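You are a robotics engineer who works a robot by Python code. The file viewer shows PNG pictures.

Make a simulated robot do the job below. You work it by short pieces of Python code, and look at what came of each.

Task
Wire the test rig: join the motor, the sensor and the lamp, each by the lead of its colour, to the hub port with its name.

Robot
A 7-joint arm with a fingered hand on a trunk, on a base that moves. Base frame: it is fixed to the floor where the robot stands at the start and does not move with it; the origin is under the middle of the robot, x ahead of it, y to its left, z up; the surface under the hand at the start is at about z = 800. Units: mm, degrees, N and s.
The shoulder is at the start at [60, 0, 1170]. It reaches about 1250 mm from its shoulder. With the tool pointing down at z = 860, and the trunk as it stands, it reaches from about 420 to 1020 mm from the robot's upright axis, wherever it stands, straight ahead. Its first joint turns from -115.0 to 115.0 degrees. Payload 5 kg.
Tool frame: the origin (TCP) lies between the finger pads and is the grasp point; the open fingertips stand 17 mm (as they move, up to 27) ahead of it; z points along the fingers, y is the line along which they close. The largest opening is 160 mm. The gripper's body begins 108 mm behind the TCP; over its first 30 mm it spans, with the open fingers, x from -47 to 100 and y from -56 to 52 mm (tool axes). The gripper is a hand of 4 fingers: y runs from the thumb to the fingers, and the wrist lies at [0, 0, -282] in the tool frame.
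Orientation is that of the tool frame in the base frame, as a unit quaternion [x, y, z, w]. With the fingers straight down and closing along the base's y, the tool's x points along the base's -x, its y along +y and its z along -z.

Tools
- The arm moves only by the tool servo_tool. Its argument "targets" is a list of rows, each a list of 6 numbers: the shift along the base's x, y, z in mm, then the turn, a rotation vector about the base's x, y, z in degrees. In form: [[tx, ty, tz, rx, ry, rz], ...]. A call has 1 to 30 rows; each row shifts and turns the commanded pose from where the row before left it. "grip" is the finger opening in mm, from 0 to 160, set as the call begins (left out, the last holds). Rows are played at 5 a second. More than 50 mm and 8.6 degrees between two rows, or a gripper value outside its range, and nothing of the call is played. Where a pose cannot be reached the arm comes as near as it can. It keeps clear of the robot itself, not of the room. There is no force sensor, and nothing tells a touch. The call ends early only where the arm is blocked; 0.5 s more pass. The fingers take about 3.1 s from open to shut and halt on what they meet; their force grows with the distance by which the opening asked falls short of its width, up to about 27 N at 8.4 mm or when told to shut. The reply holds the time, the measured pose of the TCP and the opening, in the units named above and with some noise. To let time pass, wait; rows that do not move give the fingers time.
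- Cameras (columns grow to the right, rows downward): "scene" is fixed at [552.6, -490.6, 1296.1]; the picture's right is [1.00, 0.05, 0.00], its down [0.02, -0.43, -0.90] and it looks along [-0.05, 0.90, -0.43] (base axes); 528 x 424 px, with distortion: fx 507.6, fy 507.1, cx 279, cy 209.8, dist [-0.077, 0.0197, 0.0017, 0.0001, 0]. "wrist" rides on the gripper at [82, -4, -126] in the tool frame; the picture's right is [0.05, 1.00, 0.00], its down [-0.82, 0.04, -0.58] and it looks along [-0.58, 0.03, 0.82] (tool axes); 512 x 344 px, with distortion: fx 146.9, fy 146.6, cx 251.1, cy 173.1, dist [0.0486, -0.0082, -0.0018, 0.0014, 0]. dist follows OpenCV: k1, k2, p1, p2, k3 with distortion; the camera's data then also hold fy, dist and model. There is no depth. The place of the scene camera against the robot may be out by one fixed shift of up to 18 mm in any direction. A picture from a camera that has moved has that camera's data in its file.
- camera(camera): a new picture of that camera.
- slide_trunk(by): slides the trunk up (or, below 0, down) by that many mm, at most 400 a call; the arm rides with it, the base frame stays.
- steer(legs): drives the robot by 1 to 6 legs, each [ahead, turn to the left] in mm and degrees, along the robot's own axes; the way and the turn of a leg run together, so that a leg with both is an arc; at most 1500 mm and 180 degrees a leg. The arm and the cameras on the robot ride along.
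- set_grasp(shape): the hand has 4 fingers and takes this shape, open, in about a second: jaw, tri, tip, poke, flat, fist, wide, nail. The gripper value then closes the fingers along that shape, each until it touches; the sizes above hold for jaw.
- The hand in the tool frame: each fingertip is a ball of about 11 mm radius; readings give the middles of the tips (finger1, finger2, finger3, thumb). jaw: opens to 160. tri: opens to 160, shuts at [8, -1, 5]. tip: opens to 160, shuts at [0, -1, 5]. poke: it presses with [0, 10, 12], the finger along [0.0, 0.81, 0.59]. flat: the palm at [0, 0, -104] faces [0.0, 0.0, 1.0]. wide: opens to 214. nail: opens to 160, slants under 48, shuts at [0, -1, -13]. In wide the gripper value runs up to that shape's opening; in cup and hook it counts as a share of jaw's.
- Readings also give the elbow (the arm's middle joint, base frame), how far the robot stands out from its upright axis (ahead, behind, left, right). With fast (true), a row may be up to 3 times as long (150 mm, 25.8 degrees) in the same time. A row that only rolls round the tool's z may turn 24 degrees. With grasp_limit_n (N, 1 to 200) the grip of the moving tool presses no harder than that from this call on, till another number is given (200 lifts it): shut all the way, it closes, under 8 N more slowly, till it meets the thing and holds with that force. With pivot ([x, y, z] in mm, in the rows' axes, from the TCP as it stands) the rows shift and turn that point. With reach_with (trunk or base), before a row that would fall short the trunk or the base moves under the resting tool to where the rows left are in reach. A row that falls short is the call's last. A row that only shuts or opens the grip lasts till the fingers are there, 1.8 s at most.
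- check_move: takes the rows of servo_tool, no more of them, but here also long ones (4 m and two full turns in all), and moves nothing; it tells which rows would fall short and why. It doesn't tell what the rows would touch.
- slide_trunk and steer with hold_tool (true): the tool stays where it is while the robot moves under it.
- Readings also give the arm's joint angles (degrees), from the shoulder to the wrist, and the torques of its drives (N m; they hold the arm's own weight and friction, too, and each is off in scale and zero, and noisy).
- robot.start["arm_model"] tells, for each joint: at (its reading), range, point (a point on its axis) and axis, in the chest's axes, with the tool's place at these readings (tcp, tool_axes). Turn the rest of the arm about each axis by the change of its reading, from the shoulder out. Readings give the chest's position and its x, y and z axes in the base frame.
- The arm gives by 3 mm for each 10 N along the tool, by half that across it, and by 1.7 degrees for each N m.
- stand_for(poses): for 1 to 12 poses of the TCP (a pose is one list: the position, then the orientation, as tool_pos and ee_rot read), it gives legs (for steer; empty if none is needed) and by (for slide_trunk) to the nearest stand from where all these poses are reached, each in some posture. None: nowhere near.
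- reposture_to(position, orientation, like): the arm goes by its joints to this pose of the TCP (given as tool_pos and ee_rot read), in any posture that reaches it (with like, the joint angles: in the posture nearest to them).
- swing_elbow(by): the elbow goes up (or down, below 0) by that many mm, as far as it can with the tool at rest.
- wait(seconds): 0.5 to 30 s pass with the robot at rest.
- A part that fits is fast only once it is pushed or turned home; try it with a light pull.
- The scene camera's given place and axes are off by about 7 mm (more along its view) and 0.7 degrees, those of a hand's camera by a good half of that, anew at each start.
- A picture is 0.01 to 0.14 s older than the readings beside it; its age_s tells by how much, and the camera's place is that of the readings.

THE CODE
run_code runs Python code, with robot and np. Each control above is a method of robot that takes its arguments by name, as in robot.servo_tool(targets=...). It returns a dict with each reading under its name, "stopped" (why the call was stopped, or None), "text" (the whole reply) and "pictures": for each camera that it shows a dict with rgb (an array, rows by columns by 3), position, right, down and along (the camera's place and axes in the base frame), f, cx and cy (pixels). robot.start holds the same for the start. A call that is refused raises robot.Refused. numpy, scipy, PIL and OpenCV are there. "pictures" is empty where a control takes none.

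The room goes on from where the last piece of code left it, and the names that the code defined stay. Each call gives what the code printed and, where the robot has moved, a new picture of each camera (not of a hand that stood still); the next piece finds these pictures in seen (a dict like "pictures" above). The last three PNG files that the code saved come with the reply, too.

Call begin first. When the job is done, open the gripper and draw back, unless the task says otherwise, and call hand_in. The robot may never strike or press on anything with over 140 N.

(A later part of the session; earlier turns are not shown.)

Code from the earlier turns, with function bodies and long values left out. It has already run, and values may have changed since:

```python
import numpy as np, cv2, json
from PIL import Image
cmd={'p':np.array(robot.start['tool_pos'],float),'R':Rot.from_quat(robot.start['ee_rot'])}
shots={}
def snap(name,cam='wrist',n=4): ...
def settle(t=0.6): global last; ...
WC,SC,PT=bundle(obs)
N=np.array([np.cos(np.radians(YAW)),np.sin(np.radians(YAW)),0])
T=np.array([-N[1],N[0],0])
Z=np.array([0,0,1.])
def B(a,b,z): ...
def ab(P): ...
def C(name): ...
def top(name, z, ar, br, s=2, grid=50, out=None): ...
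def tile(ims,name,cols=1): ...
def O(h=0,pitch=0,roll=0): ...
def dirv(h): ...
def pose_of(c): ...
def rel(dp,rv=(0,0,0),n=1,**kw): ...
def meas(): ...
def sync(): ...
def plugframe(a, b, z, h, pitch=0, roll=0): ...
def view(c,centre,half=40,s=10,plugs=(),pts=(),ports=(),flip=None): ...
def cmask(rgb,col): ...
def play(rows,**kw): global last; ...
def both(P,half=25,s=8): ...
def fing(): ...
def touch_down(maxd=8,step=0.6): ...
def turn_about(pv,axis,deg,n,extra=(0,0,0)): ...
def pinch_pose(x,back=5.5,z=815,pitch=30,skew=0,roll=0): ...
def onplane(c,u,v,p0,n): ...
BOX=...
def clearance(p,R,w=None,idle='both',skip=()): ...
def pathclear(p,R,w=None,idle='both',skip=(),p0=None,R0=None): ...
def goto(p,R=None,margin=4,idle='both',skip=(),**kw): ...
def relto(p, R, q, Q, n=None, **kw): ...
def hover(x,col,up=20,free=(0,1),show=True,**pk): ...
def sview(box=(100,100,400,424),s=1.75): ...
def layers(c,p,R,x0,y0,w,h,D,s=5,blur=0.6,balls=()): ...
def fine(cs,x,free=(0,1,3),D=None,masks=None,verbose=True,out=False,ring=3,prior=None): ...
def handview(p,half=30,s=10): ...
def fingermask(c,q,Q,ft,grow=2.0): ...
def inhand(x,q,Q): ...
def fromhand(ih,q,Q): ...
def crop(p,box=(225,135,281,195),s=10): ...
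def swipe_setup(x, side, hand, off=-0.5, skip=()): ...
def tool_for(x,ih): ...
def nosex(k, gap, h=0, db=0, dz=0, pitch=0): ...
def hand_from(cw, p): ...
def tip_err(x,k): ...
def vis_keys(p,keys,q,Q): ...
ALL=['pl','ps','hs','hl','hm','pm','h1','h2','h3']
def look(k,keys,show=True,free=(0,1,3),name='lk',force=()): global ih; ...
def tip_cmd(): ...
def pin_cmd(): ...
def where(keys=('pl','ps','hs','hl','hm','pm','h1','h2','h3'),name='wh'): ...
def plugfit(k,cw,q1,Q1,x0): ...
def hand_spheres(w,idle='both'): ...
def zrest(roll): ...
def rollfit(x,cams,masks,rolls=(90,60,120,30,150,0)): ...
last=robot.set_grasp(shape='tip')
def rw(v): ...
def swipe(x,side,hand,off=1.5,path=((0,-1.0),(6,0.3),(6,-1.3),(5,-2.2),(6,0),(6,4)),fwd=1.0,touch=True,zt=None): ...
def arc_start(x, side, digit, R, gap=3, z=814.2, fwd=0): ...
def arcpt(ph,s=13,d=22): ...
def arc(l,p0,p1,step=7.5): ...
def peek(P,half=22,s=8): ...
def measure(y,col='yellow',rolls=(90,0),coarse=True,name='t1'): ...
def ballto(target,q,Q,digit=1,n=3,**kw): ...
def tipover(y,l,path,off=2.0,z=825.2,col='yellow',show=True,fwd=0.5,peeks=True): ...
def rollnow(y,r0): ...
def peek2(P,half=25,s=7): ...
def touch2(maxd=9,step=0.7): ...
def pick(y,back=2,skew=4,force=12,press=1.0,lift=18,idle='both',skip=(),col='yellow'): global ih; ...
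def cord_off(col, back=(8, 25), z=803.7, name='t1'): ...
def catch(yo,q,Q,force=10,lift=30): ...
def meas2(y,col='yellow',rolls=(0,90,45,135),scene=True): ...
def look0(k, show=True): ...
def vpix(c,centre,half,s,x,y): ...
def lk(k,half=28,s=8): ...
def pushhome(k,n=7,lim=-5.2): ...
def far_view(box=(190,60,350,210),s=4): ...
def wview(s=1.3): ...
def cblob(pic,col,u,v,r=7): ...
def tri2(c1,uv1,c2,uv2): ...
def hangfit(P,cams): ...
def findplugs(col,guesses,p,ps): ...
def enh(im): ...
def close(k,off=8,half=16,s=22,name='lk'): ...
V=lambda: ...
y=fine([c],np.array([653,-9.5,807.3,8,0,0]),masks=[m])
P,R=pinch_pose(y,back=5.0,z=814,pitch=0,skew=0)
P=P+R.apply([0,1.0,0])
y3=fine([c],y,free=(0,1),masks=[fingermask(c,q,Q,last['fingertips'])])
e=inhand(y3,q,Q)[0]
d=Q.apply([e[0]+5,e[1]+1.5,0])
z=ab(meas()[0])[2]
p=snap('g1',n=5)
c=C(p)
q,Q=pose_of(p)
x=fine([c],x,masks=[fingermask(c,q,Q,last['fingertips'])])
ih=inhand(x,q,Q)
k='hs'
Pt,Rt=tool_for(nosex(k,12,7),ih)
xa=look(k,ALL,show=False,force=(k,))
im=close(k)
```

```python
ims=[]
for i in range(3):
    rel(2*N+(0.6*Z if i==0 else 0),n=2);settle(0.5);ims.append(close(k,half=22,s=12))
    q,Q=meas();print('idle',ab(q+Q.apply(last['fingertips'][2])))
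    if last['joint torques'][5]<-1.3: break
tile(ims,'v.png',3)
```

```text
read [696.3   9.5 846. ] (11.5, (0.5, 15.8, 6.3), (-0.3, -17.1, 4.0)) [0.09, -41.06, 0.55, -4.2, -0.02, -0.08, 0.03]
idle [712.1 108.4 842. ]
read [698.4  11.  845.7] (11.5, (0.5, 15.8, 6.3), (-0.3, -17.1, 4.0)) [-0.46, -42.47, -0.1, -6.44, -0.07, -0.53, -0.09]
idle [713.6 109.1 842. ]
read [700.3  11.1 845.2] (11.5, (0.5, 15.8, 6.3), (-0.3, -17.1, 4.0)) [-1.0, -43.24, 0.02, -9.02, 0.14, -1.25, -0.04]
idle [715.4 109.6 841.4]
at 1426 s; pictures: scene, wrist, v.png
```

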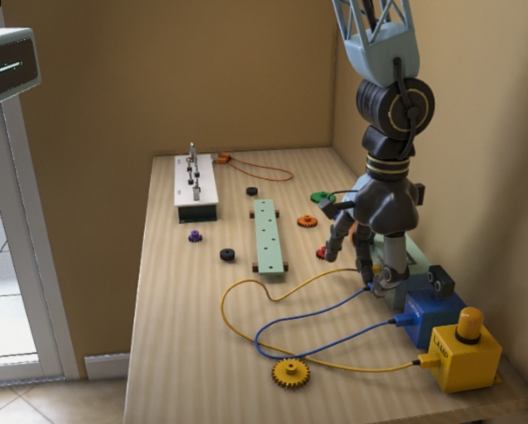

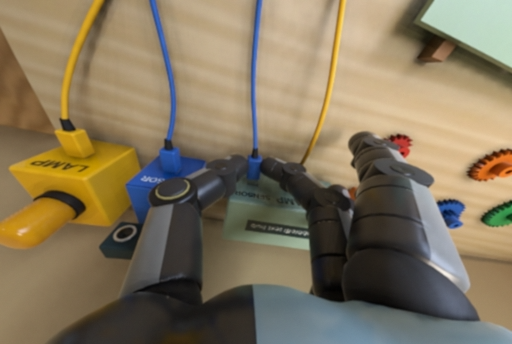

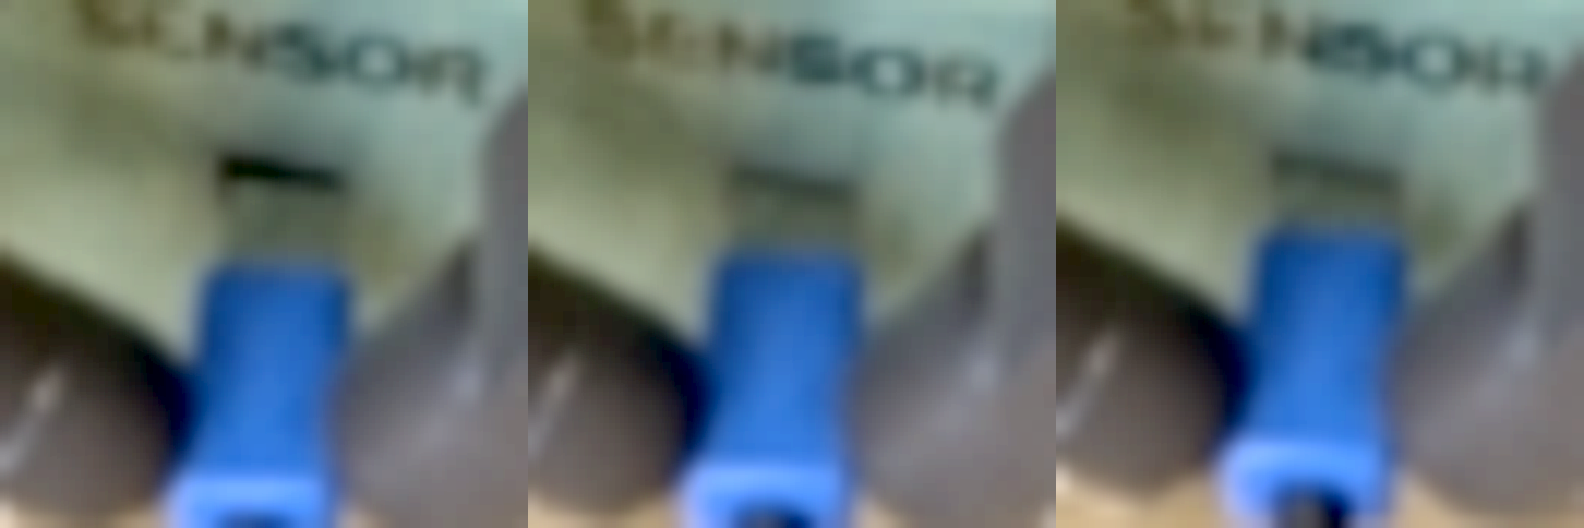

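```python
ims=[]
for i in range(2):
    turn_about(pin_cmd(),Z,2.2,2,extra=2.4*N+0.8*T);settle(0.5);ims.append(close(k,half=22,s=12))
    q,Q=meas();print('idle',ab(q+Q.apply(last['fingertips'][2])))
    if last['joint torques'][5]<-2.2: break
tile(ims,'v.png',3)
```

```text
read [701.8  12.1 846.4] (11.4, (0.5, 15.8, 6.3), (0.5, -17.7, 3.4)) [-1.57, -42.94, 2.23, -8.99, 0.1, -1.05, -0.22]
idle [714.7 110.5 842.2]
read [703.7  12.1 846.7] (11.3, (0.5, 15.8, 6.3), (0.5, -17.7, 3.4)) [-1.95, -43.16, 1.9, -9.2, 0.31, -1.29, -0.34]
idle [711.6 111.5 843. ]
at 1429 s; pictures: scene, wrist, v.png
```

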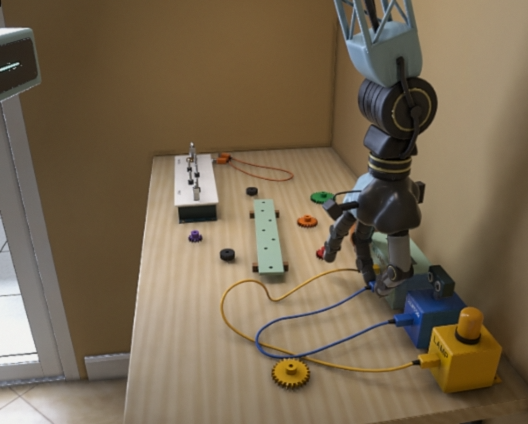

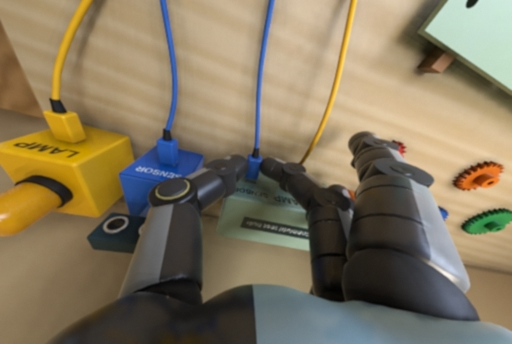

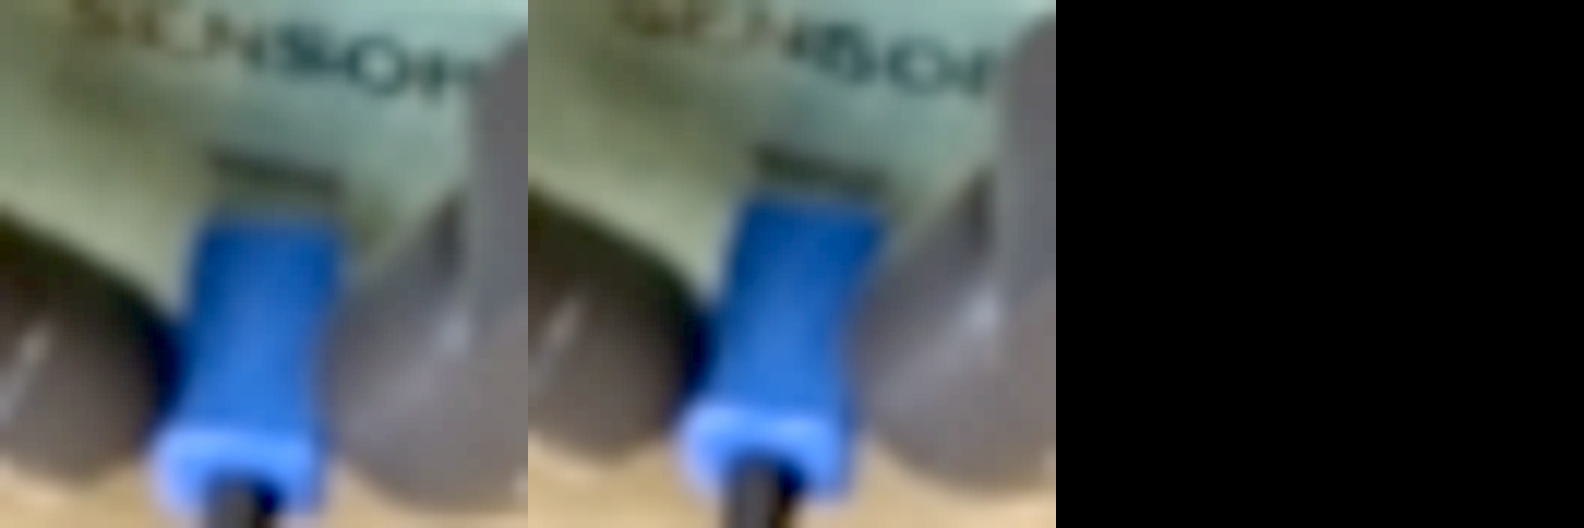

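```python
rel(2*N,n=2);settle(0.5);im=close(k,half=22,s=11)
rel(-2*N-0.3*T,n=2);settle(0.5);print(last['joint torques'])
rel([0,0,0],grip=20);settle(1.2)
im0=lk(k,half=30,s=8)
R=O(9);P=B(682.5,ab(PT[k])[1]-2.3,834.6)-R.apply([0,-1.8,5.2]);print(ab(P),clearance(P,R,idle='in')[:3],clearance(P+12*N,R,w=0,idle='in')[:3])
goto(B(ab(P)[0],ab(P)[1],846),R,idle='in',margin=1);settle(0.6)
im1=lk(k,half=30,s=8)
tile([im,im0,im1],'v.png',3)
```

```text
read [707.   12.1 846.8] (11.3, (0.5, 15.8, 6.3), (0.5, -17.7, 3.4)) [-1.24, -44.8, 1.79, -10.2, 0.1, -1.9, -0.18]
[-0.01, -43.04, -0.68, -8.86, -0.32, -0.96, -0.28]
read [705.7  12.2 844.9] (18.8, (0.0, 20.8, 5.1), (-0.4, -21.8, 3.2)) [-0.48, -41.7, 0.18, -5.82, 0.16, -0.02, -0.28]
[682.2  15.4 839.8] [(5.8, 'p_hl', 'finger'), (14.9, 'hub', 'idleI'), (21.8, 'table', 'thumb')] [(3.0, 'hub', 'idleI'), (4.2, 'p_hl', 'finger'), (17.1, 'sensor', 'thumb')]
at [680.6  16.9 845.7] err [-1.6  1.5 -0.3] [-0.   0.4  0.1] w 18.8 q [-14.8, 57.1, 1.2, 105.1, -3.0, 18.1, -93.8] t 1436.8
read [680.4  17.5 845.4] (18.8, (0.0, 20.8, 5.1), (-0.4, -21.8, 3.2)) [-0.65, -41.52, -0.99, -4.13, -0.03, -0.04, -0.22]
at 1437 s; pictures: scene, wrist, v.png
```

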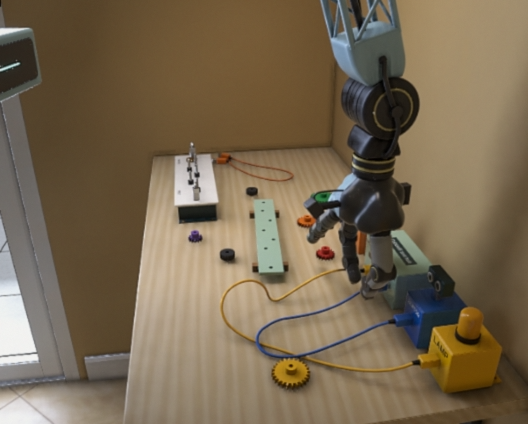

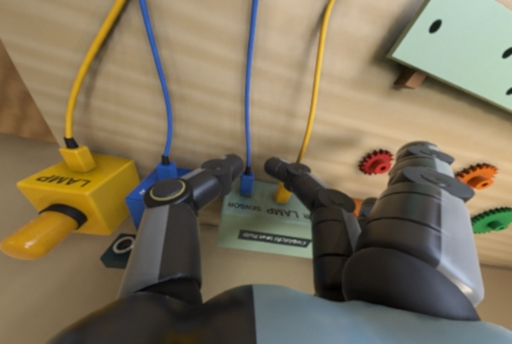

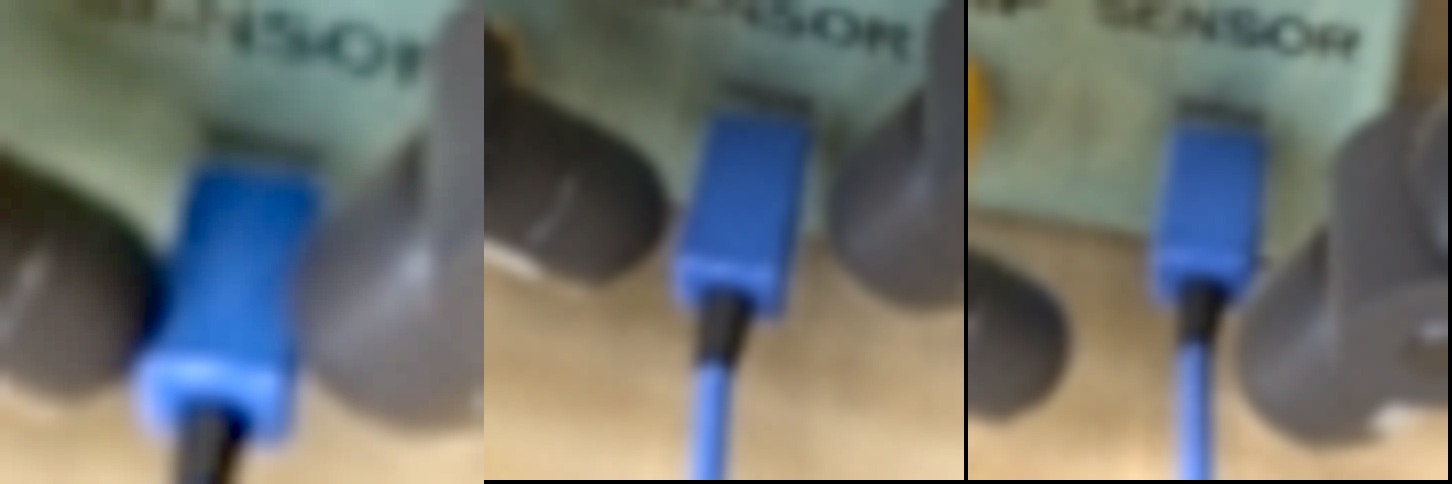

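```python
rel(-3.6*T+1.2*N,n=2);rel(-5.7*Z,n=3);settle(0.5)
im0=lk(k,half=30,s=8)
rel([0,0,0],grip=0,grasp_limit_n=12);settle(1.4)
im1=lk(k,half=30,s=8)
tile([im0,im1],'v.png',3)
```

```text
read [683.7  12.9 840.3] (18.8, (0.0, 20.8, 5.1), (-0.4, -21.8, 3.2)) [-0.59, -41.77, 1.14, -6.06, 0.03, 0.02, -0.14]
read [683.5  13.  840.1] (0.0, (0.5, 11.1, 7.0), (0.1, -11.1, 4.8)) [-0.11, -41.87, -0.91, -5.65, -0.14, -0.04, 0.02]
at 1443 s; pictures: scene, wrist, v.png
```

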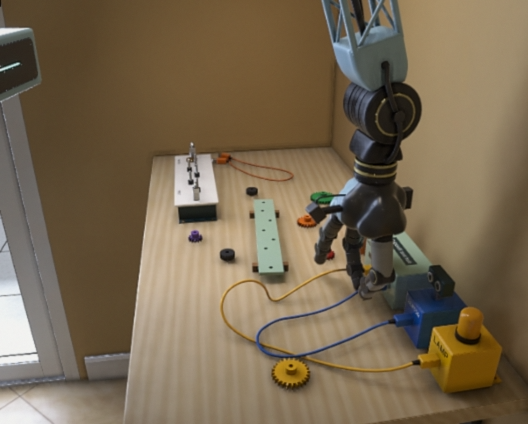

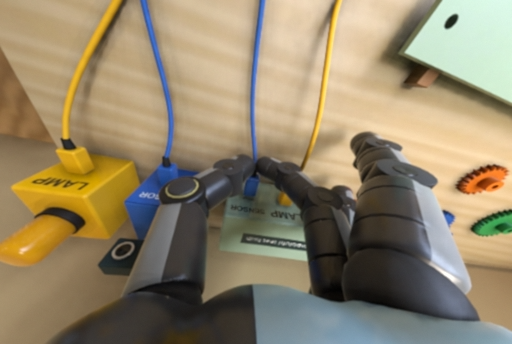

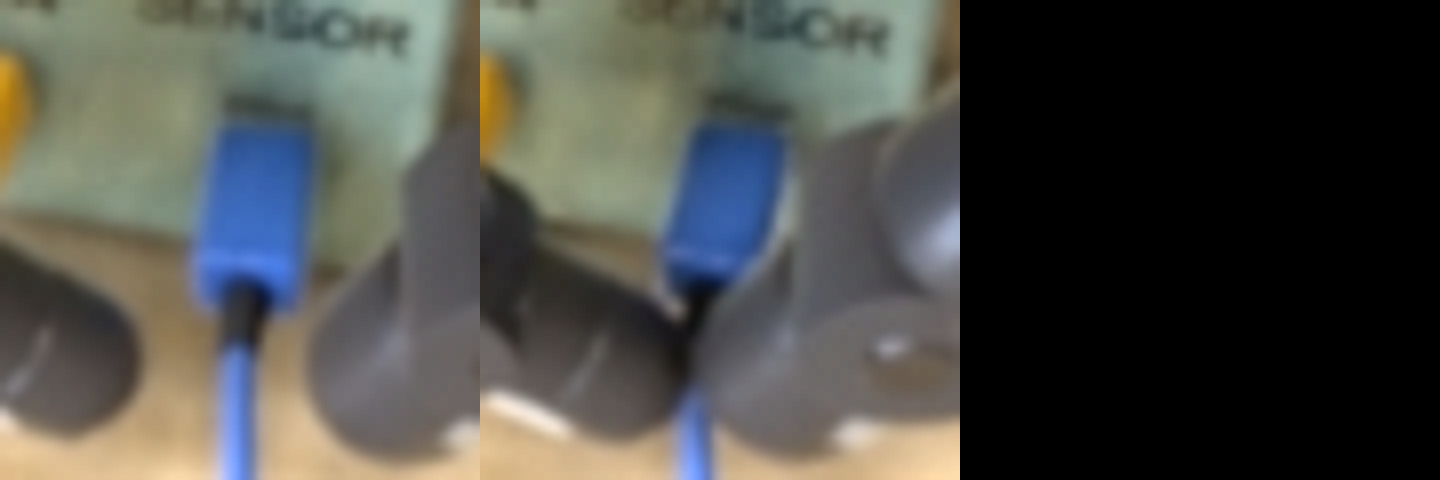

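```python
rel(-0.7*T)
pushhome(k,n=7,lim=-4.8)
q,Q=meas();print('idle',ab(q+Q.apply(last['fingertips'][2])))
```

```text
read [684.5  11.9 840.5] (0.0, (0.5, 11.1, 7.0), (0.1, -11.1, 4.8)) [0.16, -42.81, -1.05, -9.09, 0.02, -0.97, -0.21]
read [685.   10.9 839.1] (0.0, (0.5, 11.1, 7.0), (0.1, -11.1, 4.8)) [-1.07, -46.36, 0.44, -9.95, -0.01, -2.09, -0.25]
read [684.8  10.4 839.2] (0.0, (0.2, 11.8, 6.9), (0.1, -11.1, 4.8)) [0.27, -45.77, -0.48, -11.2, -0.09, -2.69, -0.19]
read [689.8  13.3 840.7] (0.0, (0.2, 11.8, 6.9), (0.1, -11.1, 4.8)) [-0.65, -47.13, 0.67, -10.9, 0.11, -2.31, -0.1]
read [690.4  12.5 840.7] (0.0, (0.2, 11.8, 6.9), (0.1, -11.1, 4.8)) [1.16, -46.25, -1.06, -13.44, -0.07, -3.38, -0.21]
read [690.6  12.3 839.1] (0.0, (0.2, 11.8, 6.9), (0.1, -11.1, 4.8)) [-0.35, -49.14, -1.49, -17.01, -0.27, -4.77, -0.3]
read [691.1  13.1 839.6] (0.0, (0.2, 11.8, 6.9), (0.1, -11.1, 4.8)) [1.64, -50.72, -0.41, -19.56, -0.26, -5.87, -0.19]
idle [704.2 115.9 836.4]
at 1451 s; pictures: scene, wrist, v.png
```

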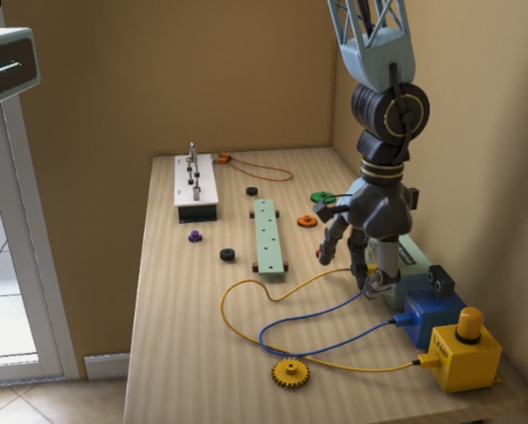

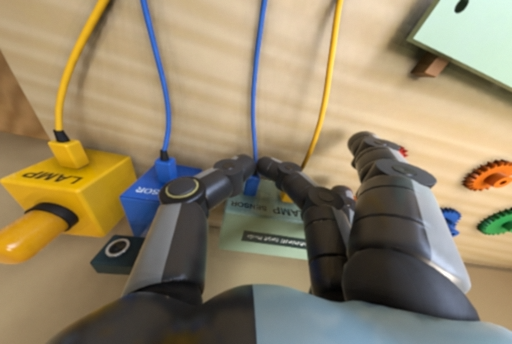

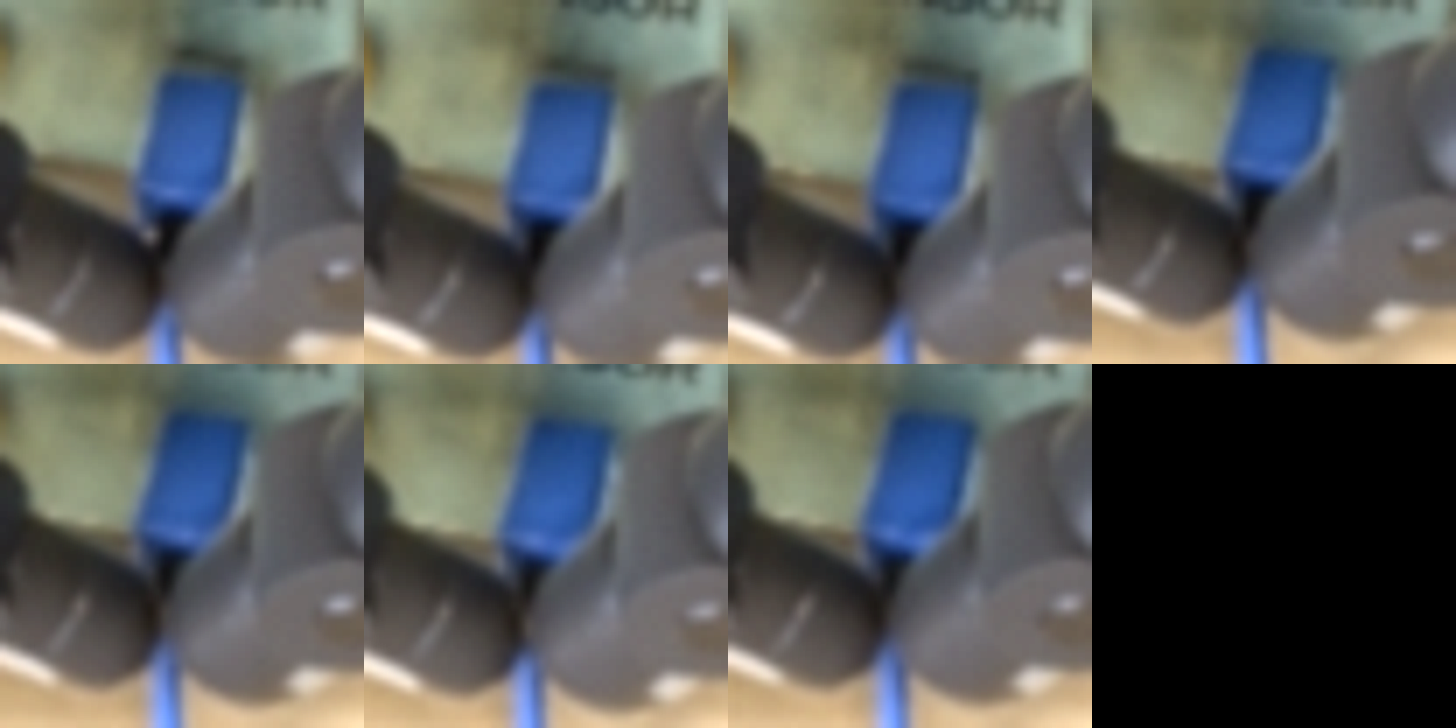

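```python
rel(-6*N,n=2);rel(-5*N,n=2);settle(0.5);print(last['joint torques']);rel([0,0,0],grip=20);settle(1.2)
BOX['p_hs']=(692,727,8,24,842)
goto(B(678,13,885),O(9),idle='in',skip=('p_hs',));goto(B(600,60,930),O(0),idle='both');settle(0.6)
cs=C(snap('tmps','scene',4));cw=C(snap('t1',n=3))
tile([view(cs,PT[k]-15*N,half=28,s=9,plugs=[plugframe(*nosex(k,-12.5))]),view(cs,PT[k]-15*N,half=28,s=9),view(cs,PT['hl']-15*N,half=28,s=9,plugs=[plugframe(*nosex('hl',-12.5))])],'v.png',3)
Image.fromarray(shots['tmps']['rgb']).resize((1056,848),Image.BICUBIC).save('s.png')
```

```text
[1.88, -41.22, -1.02, -4.77, -0.1, 0.04, -0.23]
at [679.2  12.9 885.4] err [ 1.2 -0.1  0.4] [-0.1 -0.1  0.1] w 21.5 q [-15.0, 52.8, 0.7, 107.5, -1.8, 19.6, -95.0] t 1458.4
at [601.6  58.7 931. ] err [ 1.6 -1.3  1. ] [ 0.   0.2 -0.1] w 21.1 q [-21.2, 44.6, -0.7, 119.6, 2.4, 15.9, -84.5] t 1461.1
at 1462 s; pictures: scene, wrist, v.png, s.png
```

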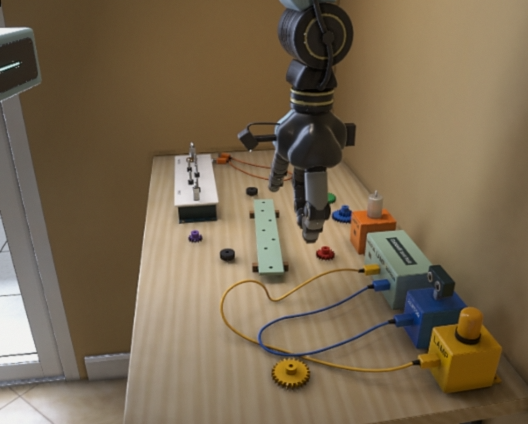

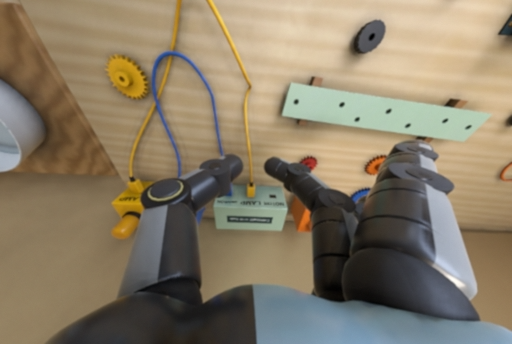

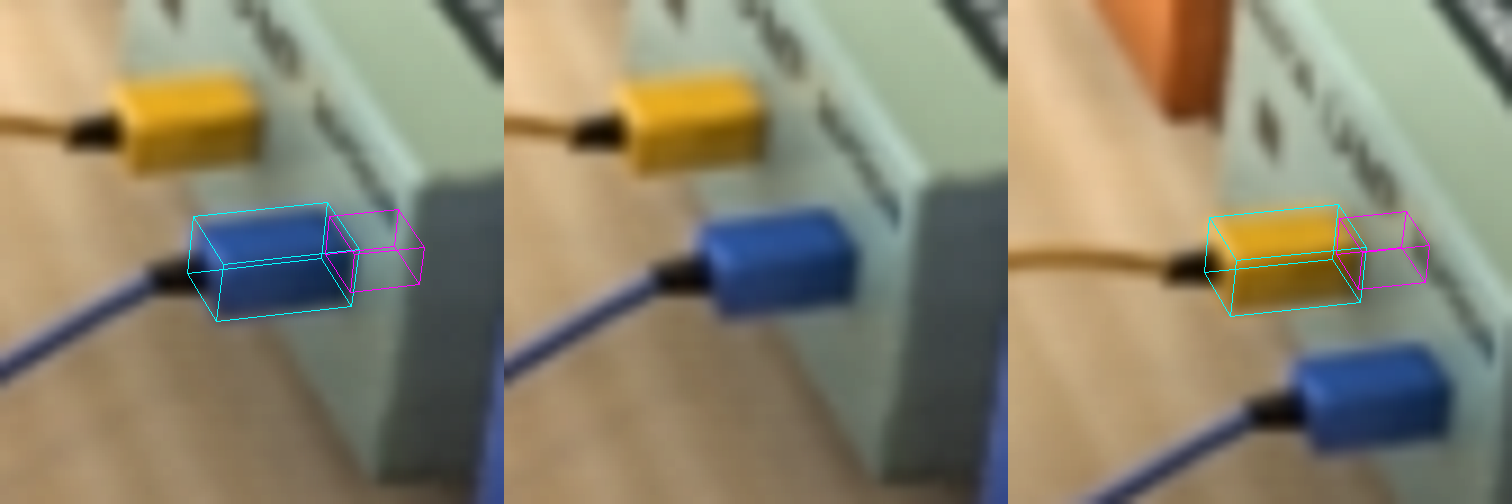

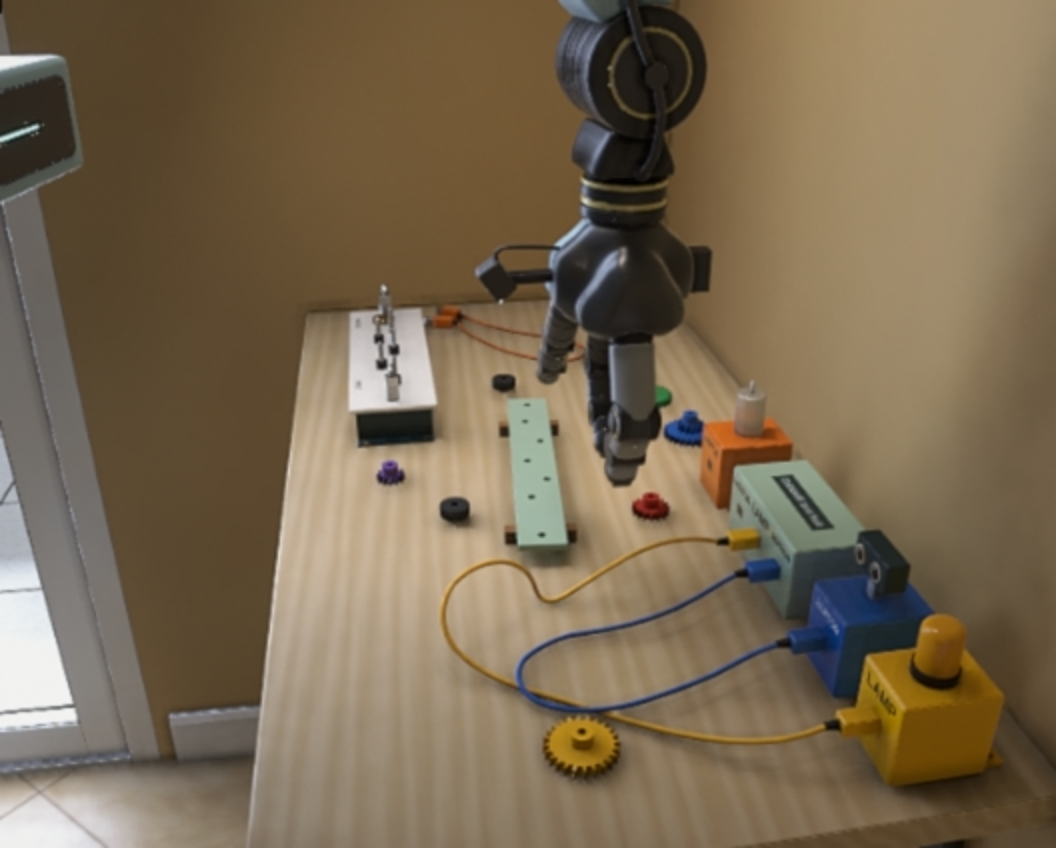

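```python
goto(B(590,300,960),O(-90),idle='both');goto(B(560,600,940),O(-180),idle='both');goto(B(545,680,890),O(-180),idle='out');rel([0,0,0],grip=30);settle(0.8)
p=snap('t1',n=4);snap('tmps','scene',3)
tile([top('t1',807,(440,740),(520,780),s=3),top('tmps',807,(440,740),(520,780),s=3)],'v.png',2)
```

```text
at [590.6 300.1 959. ] err [ 0.6  0.1 -1. ] [ 0.2 -0.2 -0.4] w 21.1 q [-63.3, 48.3, -25.1, 110.2, 39.3, 30.0, -2.0] t 1466.5
at [559.  600.2 942.3] err [-1.   0.2  2.3] [-0.   0.1  0. ] w 21.1 q [-90.1, 69.5, -46.1, 78.8, 55.2, 55.4, 107.8] t 1471.6
at [545.  678.6 891.6] err [-0.  -1.4  1.6] [ 0.   0.  -0.1] w 21.1 q [-89.7, 77.9, -45.6, 64.4, 55.4, 58.3, 117.3] t 1474.3
at 1476 s; pictures: scene, wrist, v.png
```

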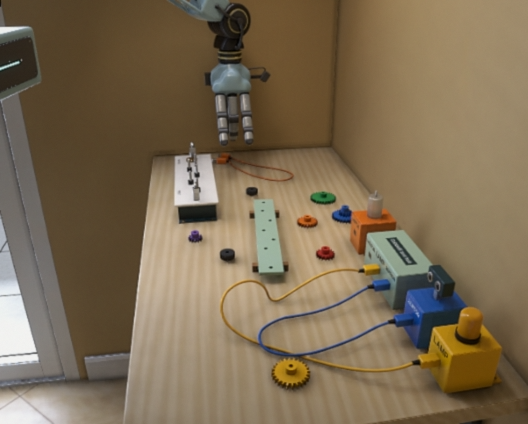

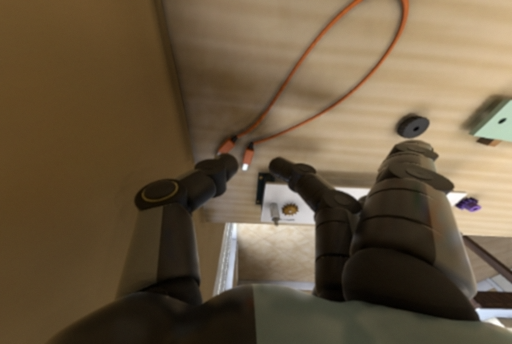

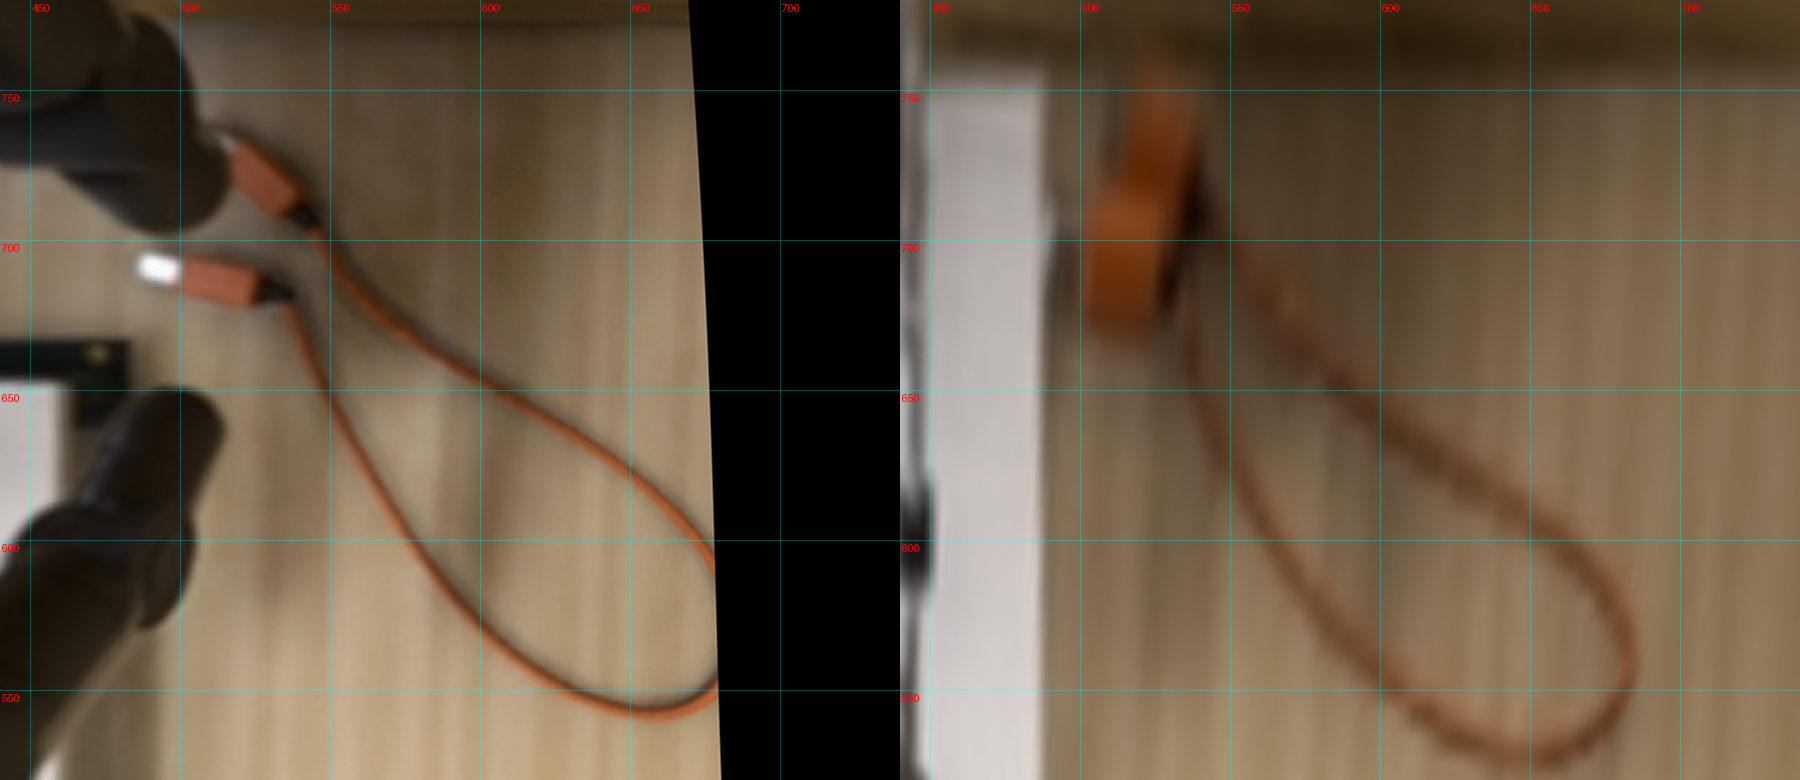

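```python
y=np.array([513,687,808.8,172,0,90.])
for h in (180,184,188,192):
    P,R=pinch_pose(y,back=2,z=812,pitch=0,skew=h-172)
    print(h,ab(P),[k_ for k_ in clearance(P,R,w=22,idle='both') if k_[1]!='table'][:3])
goto(B(524,690,848),O(-172),idle='out');settle(0.6)
p=snap('t1',n=6);c=C(p);q,Q=pose_of(p);m=fingermask(c,q,Q,last['fingertips'])
y1=rollfit(y,[c],[m],rolls=(90,0));y2=rollfit(np.array([528,721,808.8,137,0,90.]),[c],[m],rolls=(90,0))
tile([enh(view(c,B(520,700,808),half=36,s=10)),view(c,B(520,700,808),half=36,s=10,plugs=[plugframe(*y1),plugframe(*y2)])],'v.png',2)
```

```text
180 [515.  686.2 817. ] [(-13.5, 'plate', 'idleI'), (10.7, 'wallB', 'thumb'), (16.0, 'posts', 'idleO')]
184 [515.  686.2 817. ] [(-7.4, 'plate', 'idleI'), (10.9, 'wallB', 'thumb'), (19.8, 'posts', 'idleI')]
188 [515.1 686.2 817. ] [(-1.8, 'plate', 'idleI'), (11.3, 'wallB', 'thumb'), (23.7, 'posts', 'idleI')]
192 [515.1 686.2 817. ] [(4.0, 'plate', 'idleI'), (12.0, 'wallB', 'thumb'), (27.7, 'posts', 'idleI')]
at [525.  690.4 848.6] err [1.  0.4 0.6] [ 0.2 -0.3  0.1] w 30.6 q [-90.3, 80.6, -43.5, 62.9, 55.2, 55.4, 111.4] t 1477.1
(0.23, [516.1, 685.2, 808.8, 171.9, 0.0, 99.9])
(0.26, [515.3, 687.0, 807.3, 164.2, 0.0, -21.6])
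(0.06, [530.7, 717.2, 808.8, 138.7, 0.0, 93.0])
(0.09, [529.9, 717.7, 807.3, 138.5, 0.0, -3.4])
at 1478 s; pictures: scene, wrist, v.png
```

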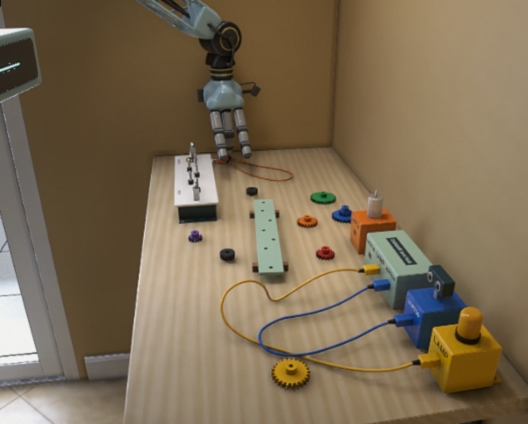

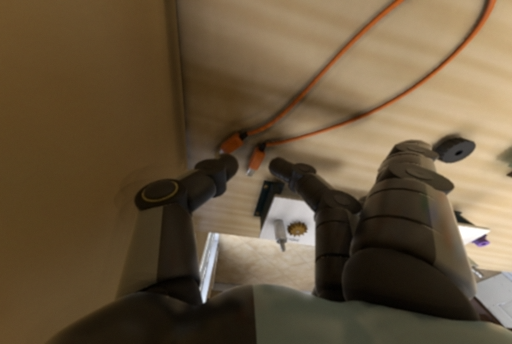

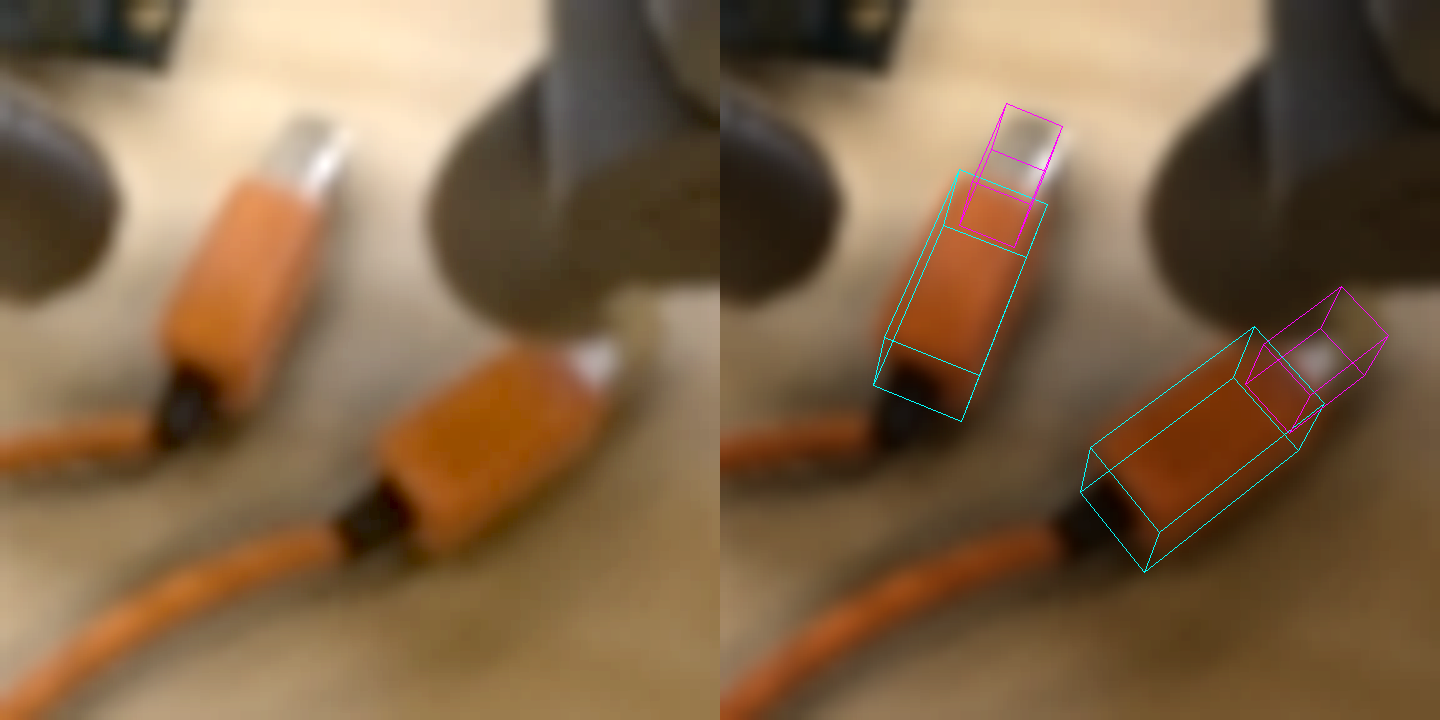

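```python
y=np.array([516,685.7,808.8,171,0,90.])
rel([0,0,0],grip=20);settle(0.8)
P,R=pinch_pose(y,back=2,z=814,pitch=0,skew=19);P=P+R.apply([0,1.0,0])
print([k_ for k_ in clearance(P-2*Z,R,idle='both') if k_[1]!='table'][:3])
relto(P+12*Z,R,q,Q);settle(0.5)
p=snap('t2',n=3);c=C(p);q,Q=pose_of(p);y3=fine([c],y,free=(0,1),masks=[fingermask(c,q,Q,last['fingertips'])])
e=inhand(y3,q,Q)[0];print('inhand before',e)
d=Q.apply([e[0]+2,e[1]+1.0,0]);d[2]=0
rel(d-8*Z,n=3);settle(0.5);ims=[V()]
touch2();z=ab(meas()[0])[2]
rel([0,0,-max(1.2,z-817.3)],n=2);settle(0.5);print(ab(meas()[0]),fing(),last['joint torques']);ims.append(V())
rel([0,0,0],grip=0,grasp_limit_n=14);settle(1.4);print(fing());ims.append(V())
rel([0,0,4],n=2);rel([0,0,16],n=3);settle(0.5);print(fing());ims.append(V())
tile([enh(i) for i in ims],'v.png',4)
```

```text
[(4.1, 'plate', 'idleI'), (14.9, 'wallB', 'thumb'), (28.9, 'posts', 'idleI')]
fine [518.2 686.5 808.8 171.    0.   90.   25.   15.   12.   12.5  12.    8.    9.5] cost/px 0.15
inhand before [-0.5 -5.3 22.3]
touch after 8.4 [521.  685.7 818.2] (19.1, (-0.9, 19.6, 5.7), (-0.8, -22.2, 4.3))
[520.7 687.2 818.3] (21.1, (0.0, 21.2, 6.0), (-0.8, -22.2, 4.3)) [-0.45, -44.94, -9.02, -6.92, 0.09, -0.63, -0.19]
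(11.9, (0.1, 13.2, 4.8), (0.5, -16.9, 2.7))
(11.9, (1.1, 14.1, 5.7), (0.5, -16.9, 2.7))
at 1494 s; pictures: scene, wrist, v.png
```

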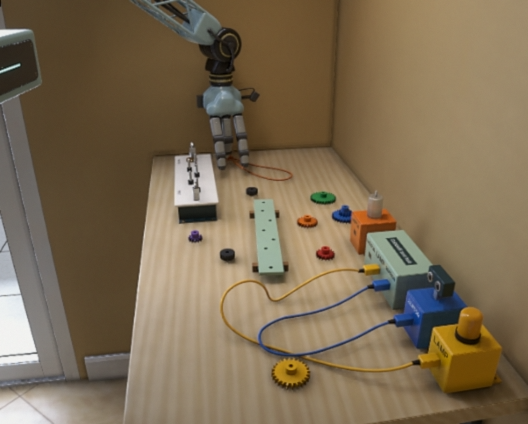

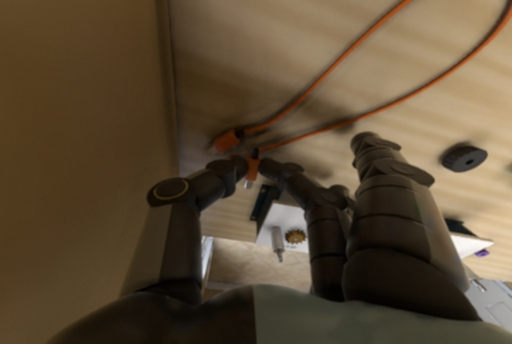

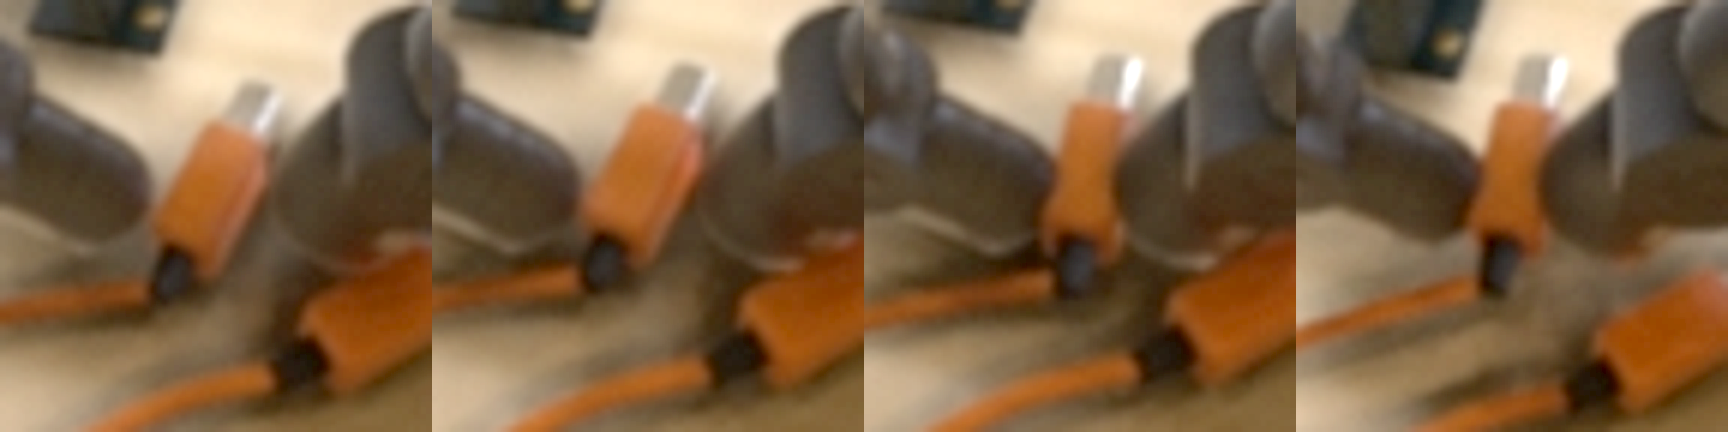

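```python
goto(B(560,660,905),O(-170),idle='in');settle(0.6);print(fing())
p=snap('t1',n=8);c=C(p);q,Q=pose_of(p);m=fingermask(c,q,Q,last['fingertips'])
for r in (60,90,120):
    x=fine([c],np.array([*ab(q-9.5*Z+3*dirv(185)),182,0,r]),free=(0,1,3,5),masks=[m]);print(inhand(x,q,Q)[0])
tile([enh(view(c,q-10*Z,half=22,s=14)),far_view(box=(190,90,330,200),s=5.6)],'v.png',2)
```

```text
at [558.9 661.2 905.5] err [-1.1  1.2  0.5] [0.2 0.2 0.2] w 11.9 q [-88.4, 75.3, -44.4, 66.9, 53.7, 57.4, 105.3] t 1497.1
(11.9, (1.1, 14.1, 5.7), (0.5, -16.9, 2.7))
fine [552.  661.4 896.2 186.5   0.   35.3  25.   15.   12.   12.5  12.    8.    9.5] cost/px 0.85
[-5.7 -0.8  9.5]
fine [551.4 662.2 896.2 183.7   0.   93.6  25.   15.   12.   12.5  12.    8.    9.5] cost/px 0.74
[-6.2 -1.7  9.5]
fine [553.1 660.8 896.2 188.9   0.  137.3  25.   15.   12.   12.5  12.    8.    9.5] cost/px 0.91
[-4.7  0.   9.5]
at 1498 s; pictures: scene, wrist, v.png
```

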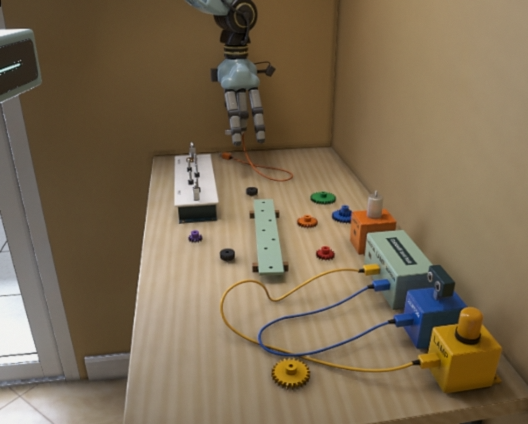

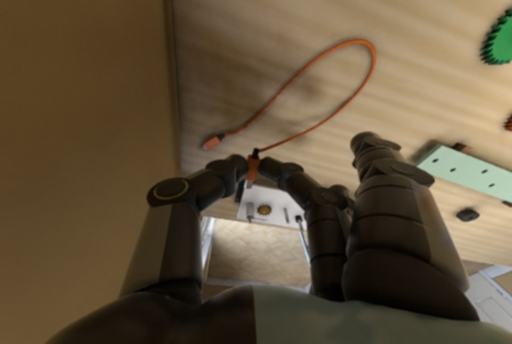

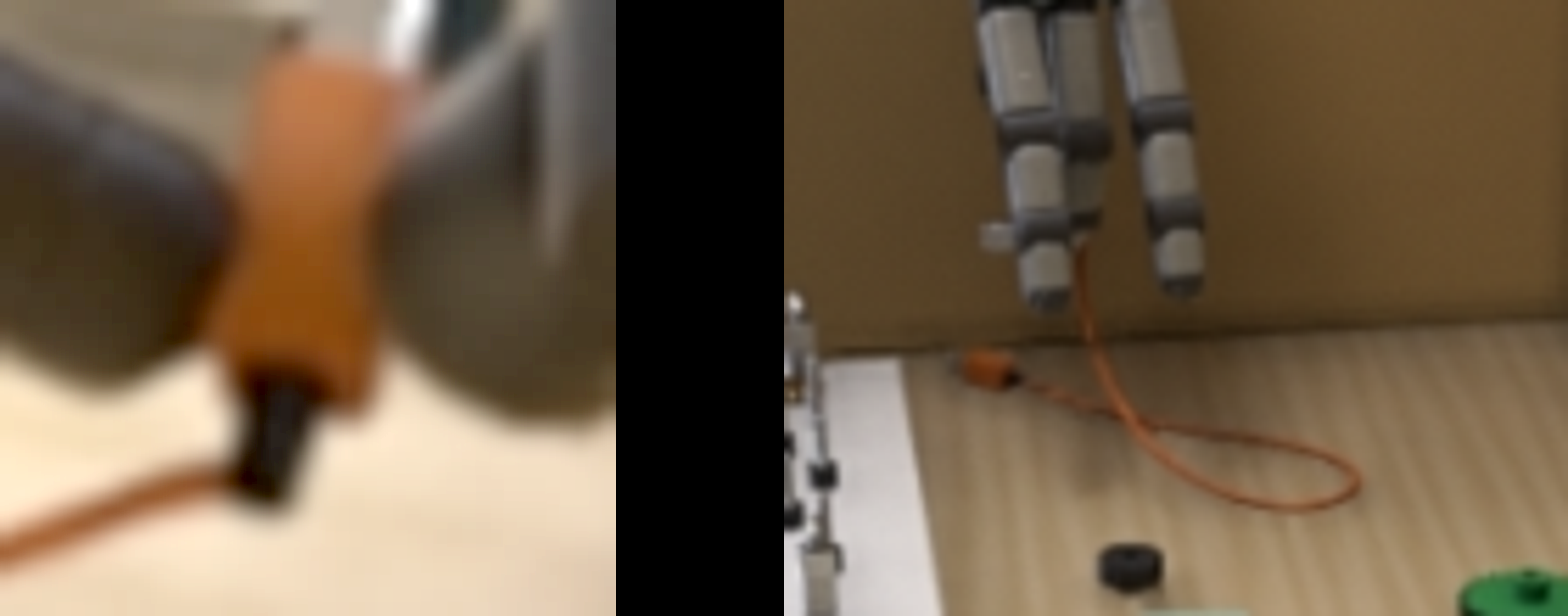

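```python
print(robot.check_move(targets=[list(B(620,600,1350)-cmd['p'])+[0,0,0]])['text'])
ims=[]
for P_ in [(600,630,1020),(610,610,1140),(610,610,1230)]:
    goto(B(*P_),O(-170),idle='in',step=18,it=0);settle(0.6);print(fing());ims.append(far_view(box=(170,0,340,210),s=3.2))
tile(ims,'v.png',3)
```

```text
every row is in reach
fingertips at the last pose, as now bent (base frame): [[535.0, 646.0, 1349.0], [476.0, 711.0, 1348.0], [480.0, 622.0, 1349.0], [463.0, 739.0, 1350.0]]
at [ 602.7  627.7 1023.3] err [ 2.7 -2.3  3.3] [-0.2  0.1 -0.4] w 11.9 q [-86.3, 67.6, -47.7, 68.6, 49.6, 64.1, 103.6] t 1499.6
(11.9, (1.1, 14.1, 5.7), (0.5, -16.9, 2.7))
at [ 609.6  609.6 1140.2] err [-0.4 -0.4  0.2] [-0.1  0.1  0.1] w 11.9 q [-87.1, 60.0, -51.4, 69.5, 45.9, 70.7, 103.0] t 1502.3
(11.9, (0.0, 12.8, 5.7), (0.5, -16.9, 2.7))
at [ 607.   610.3 1229.9] err [-3.   0.3 -0.1] [-0.1  0.   0.1] w 11.9 q [-87.4, 55.6, -53.8, 65.9, 42.9, 77.7, 105.4] t 1504.7
(11.9, (0.0, 12.8, 5.7), (0.5, -16.9, 2.7))
at 1505 s; pictures: scene, wrist, v.png
```

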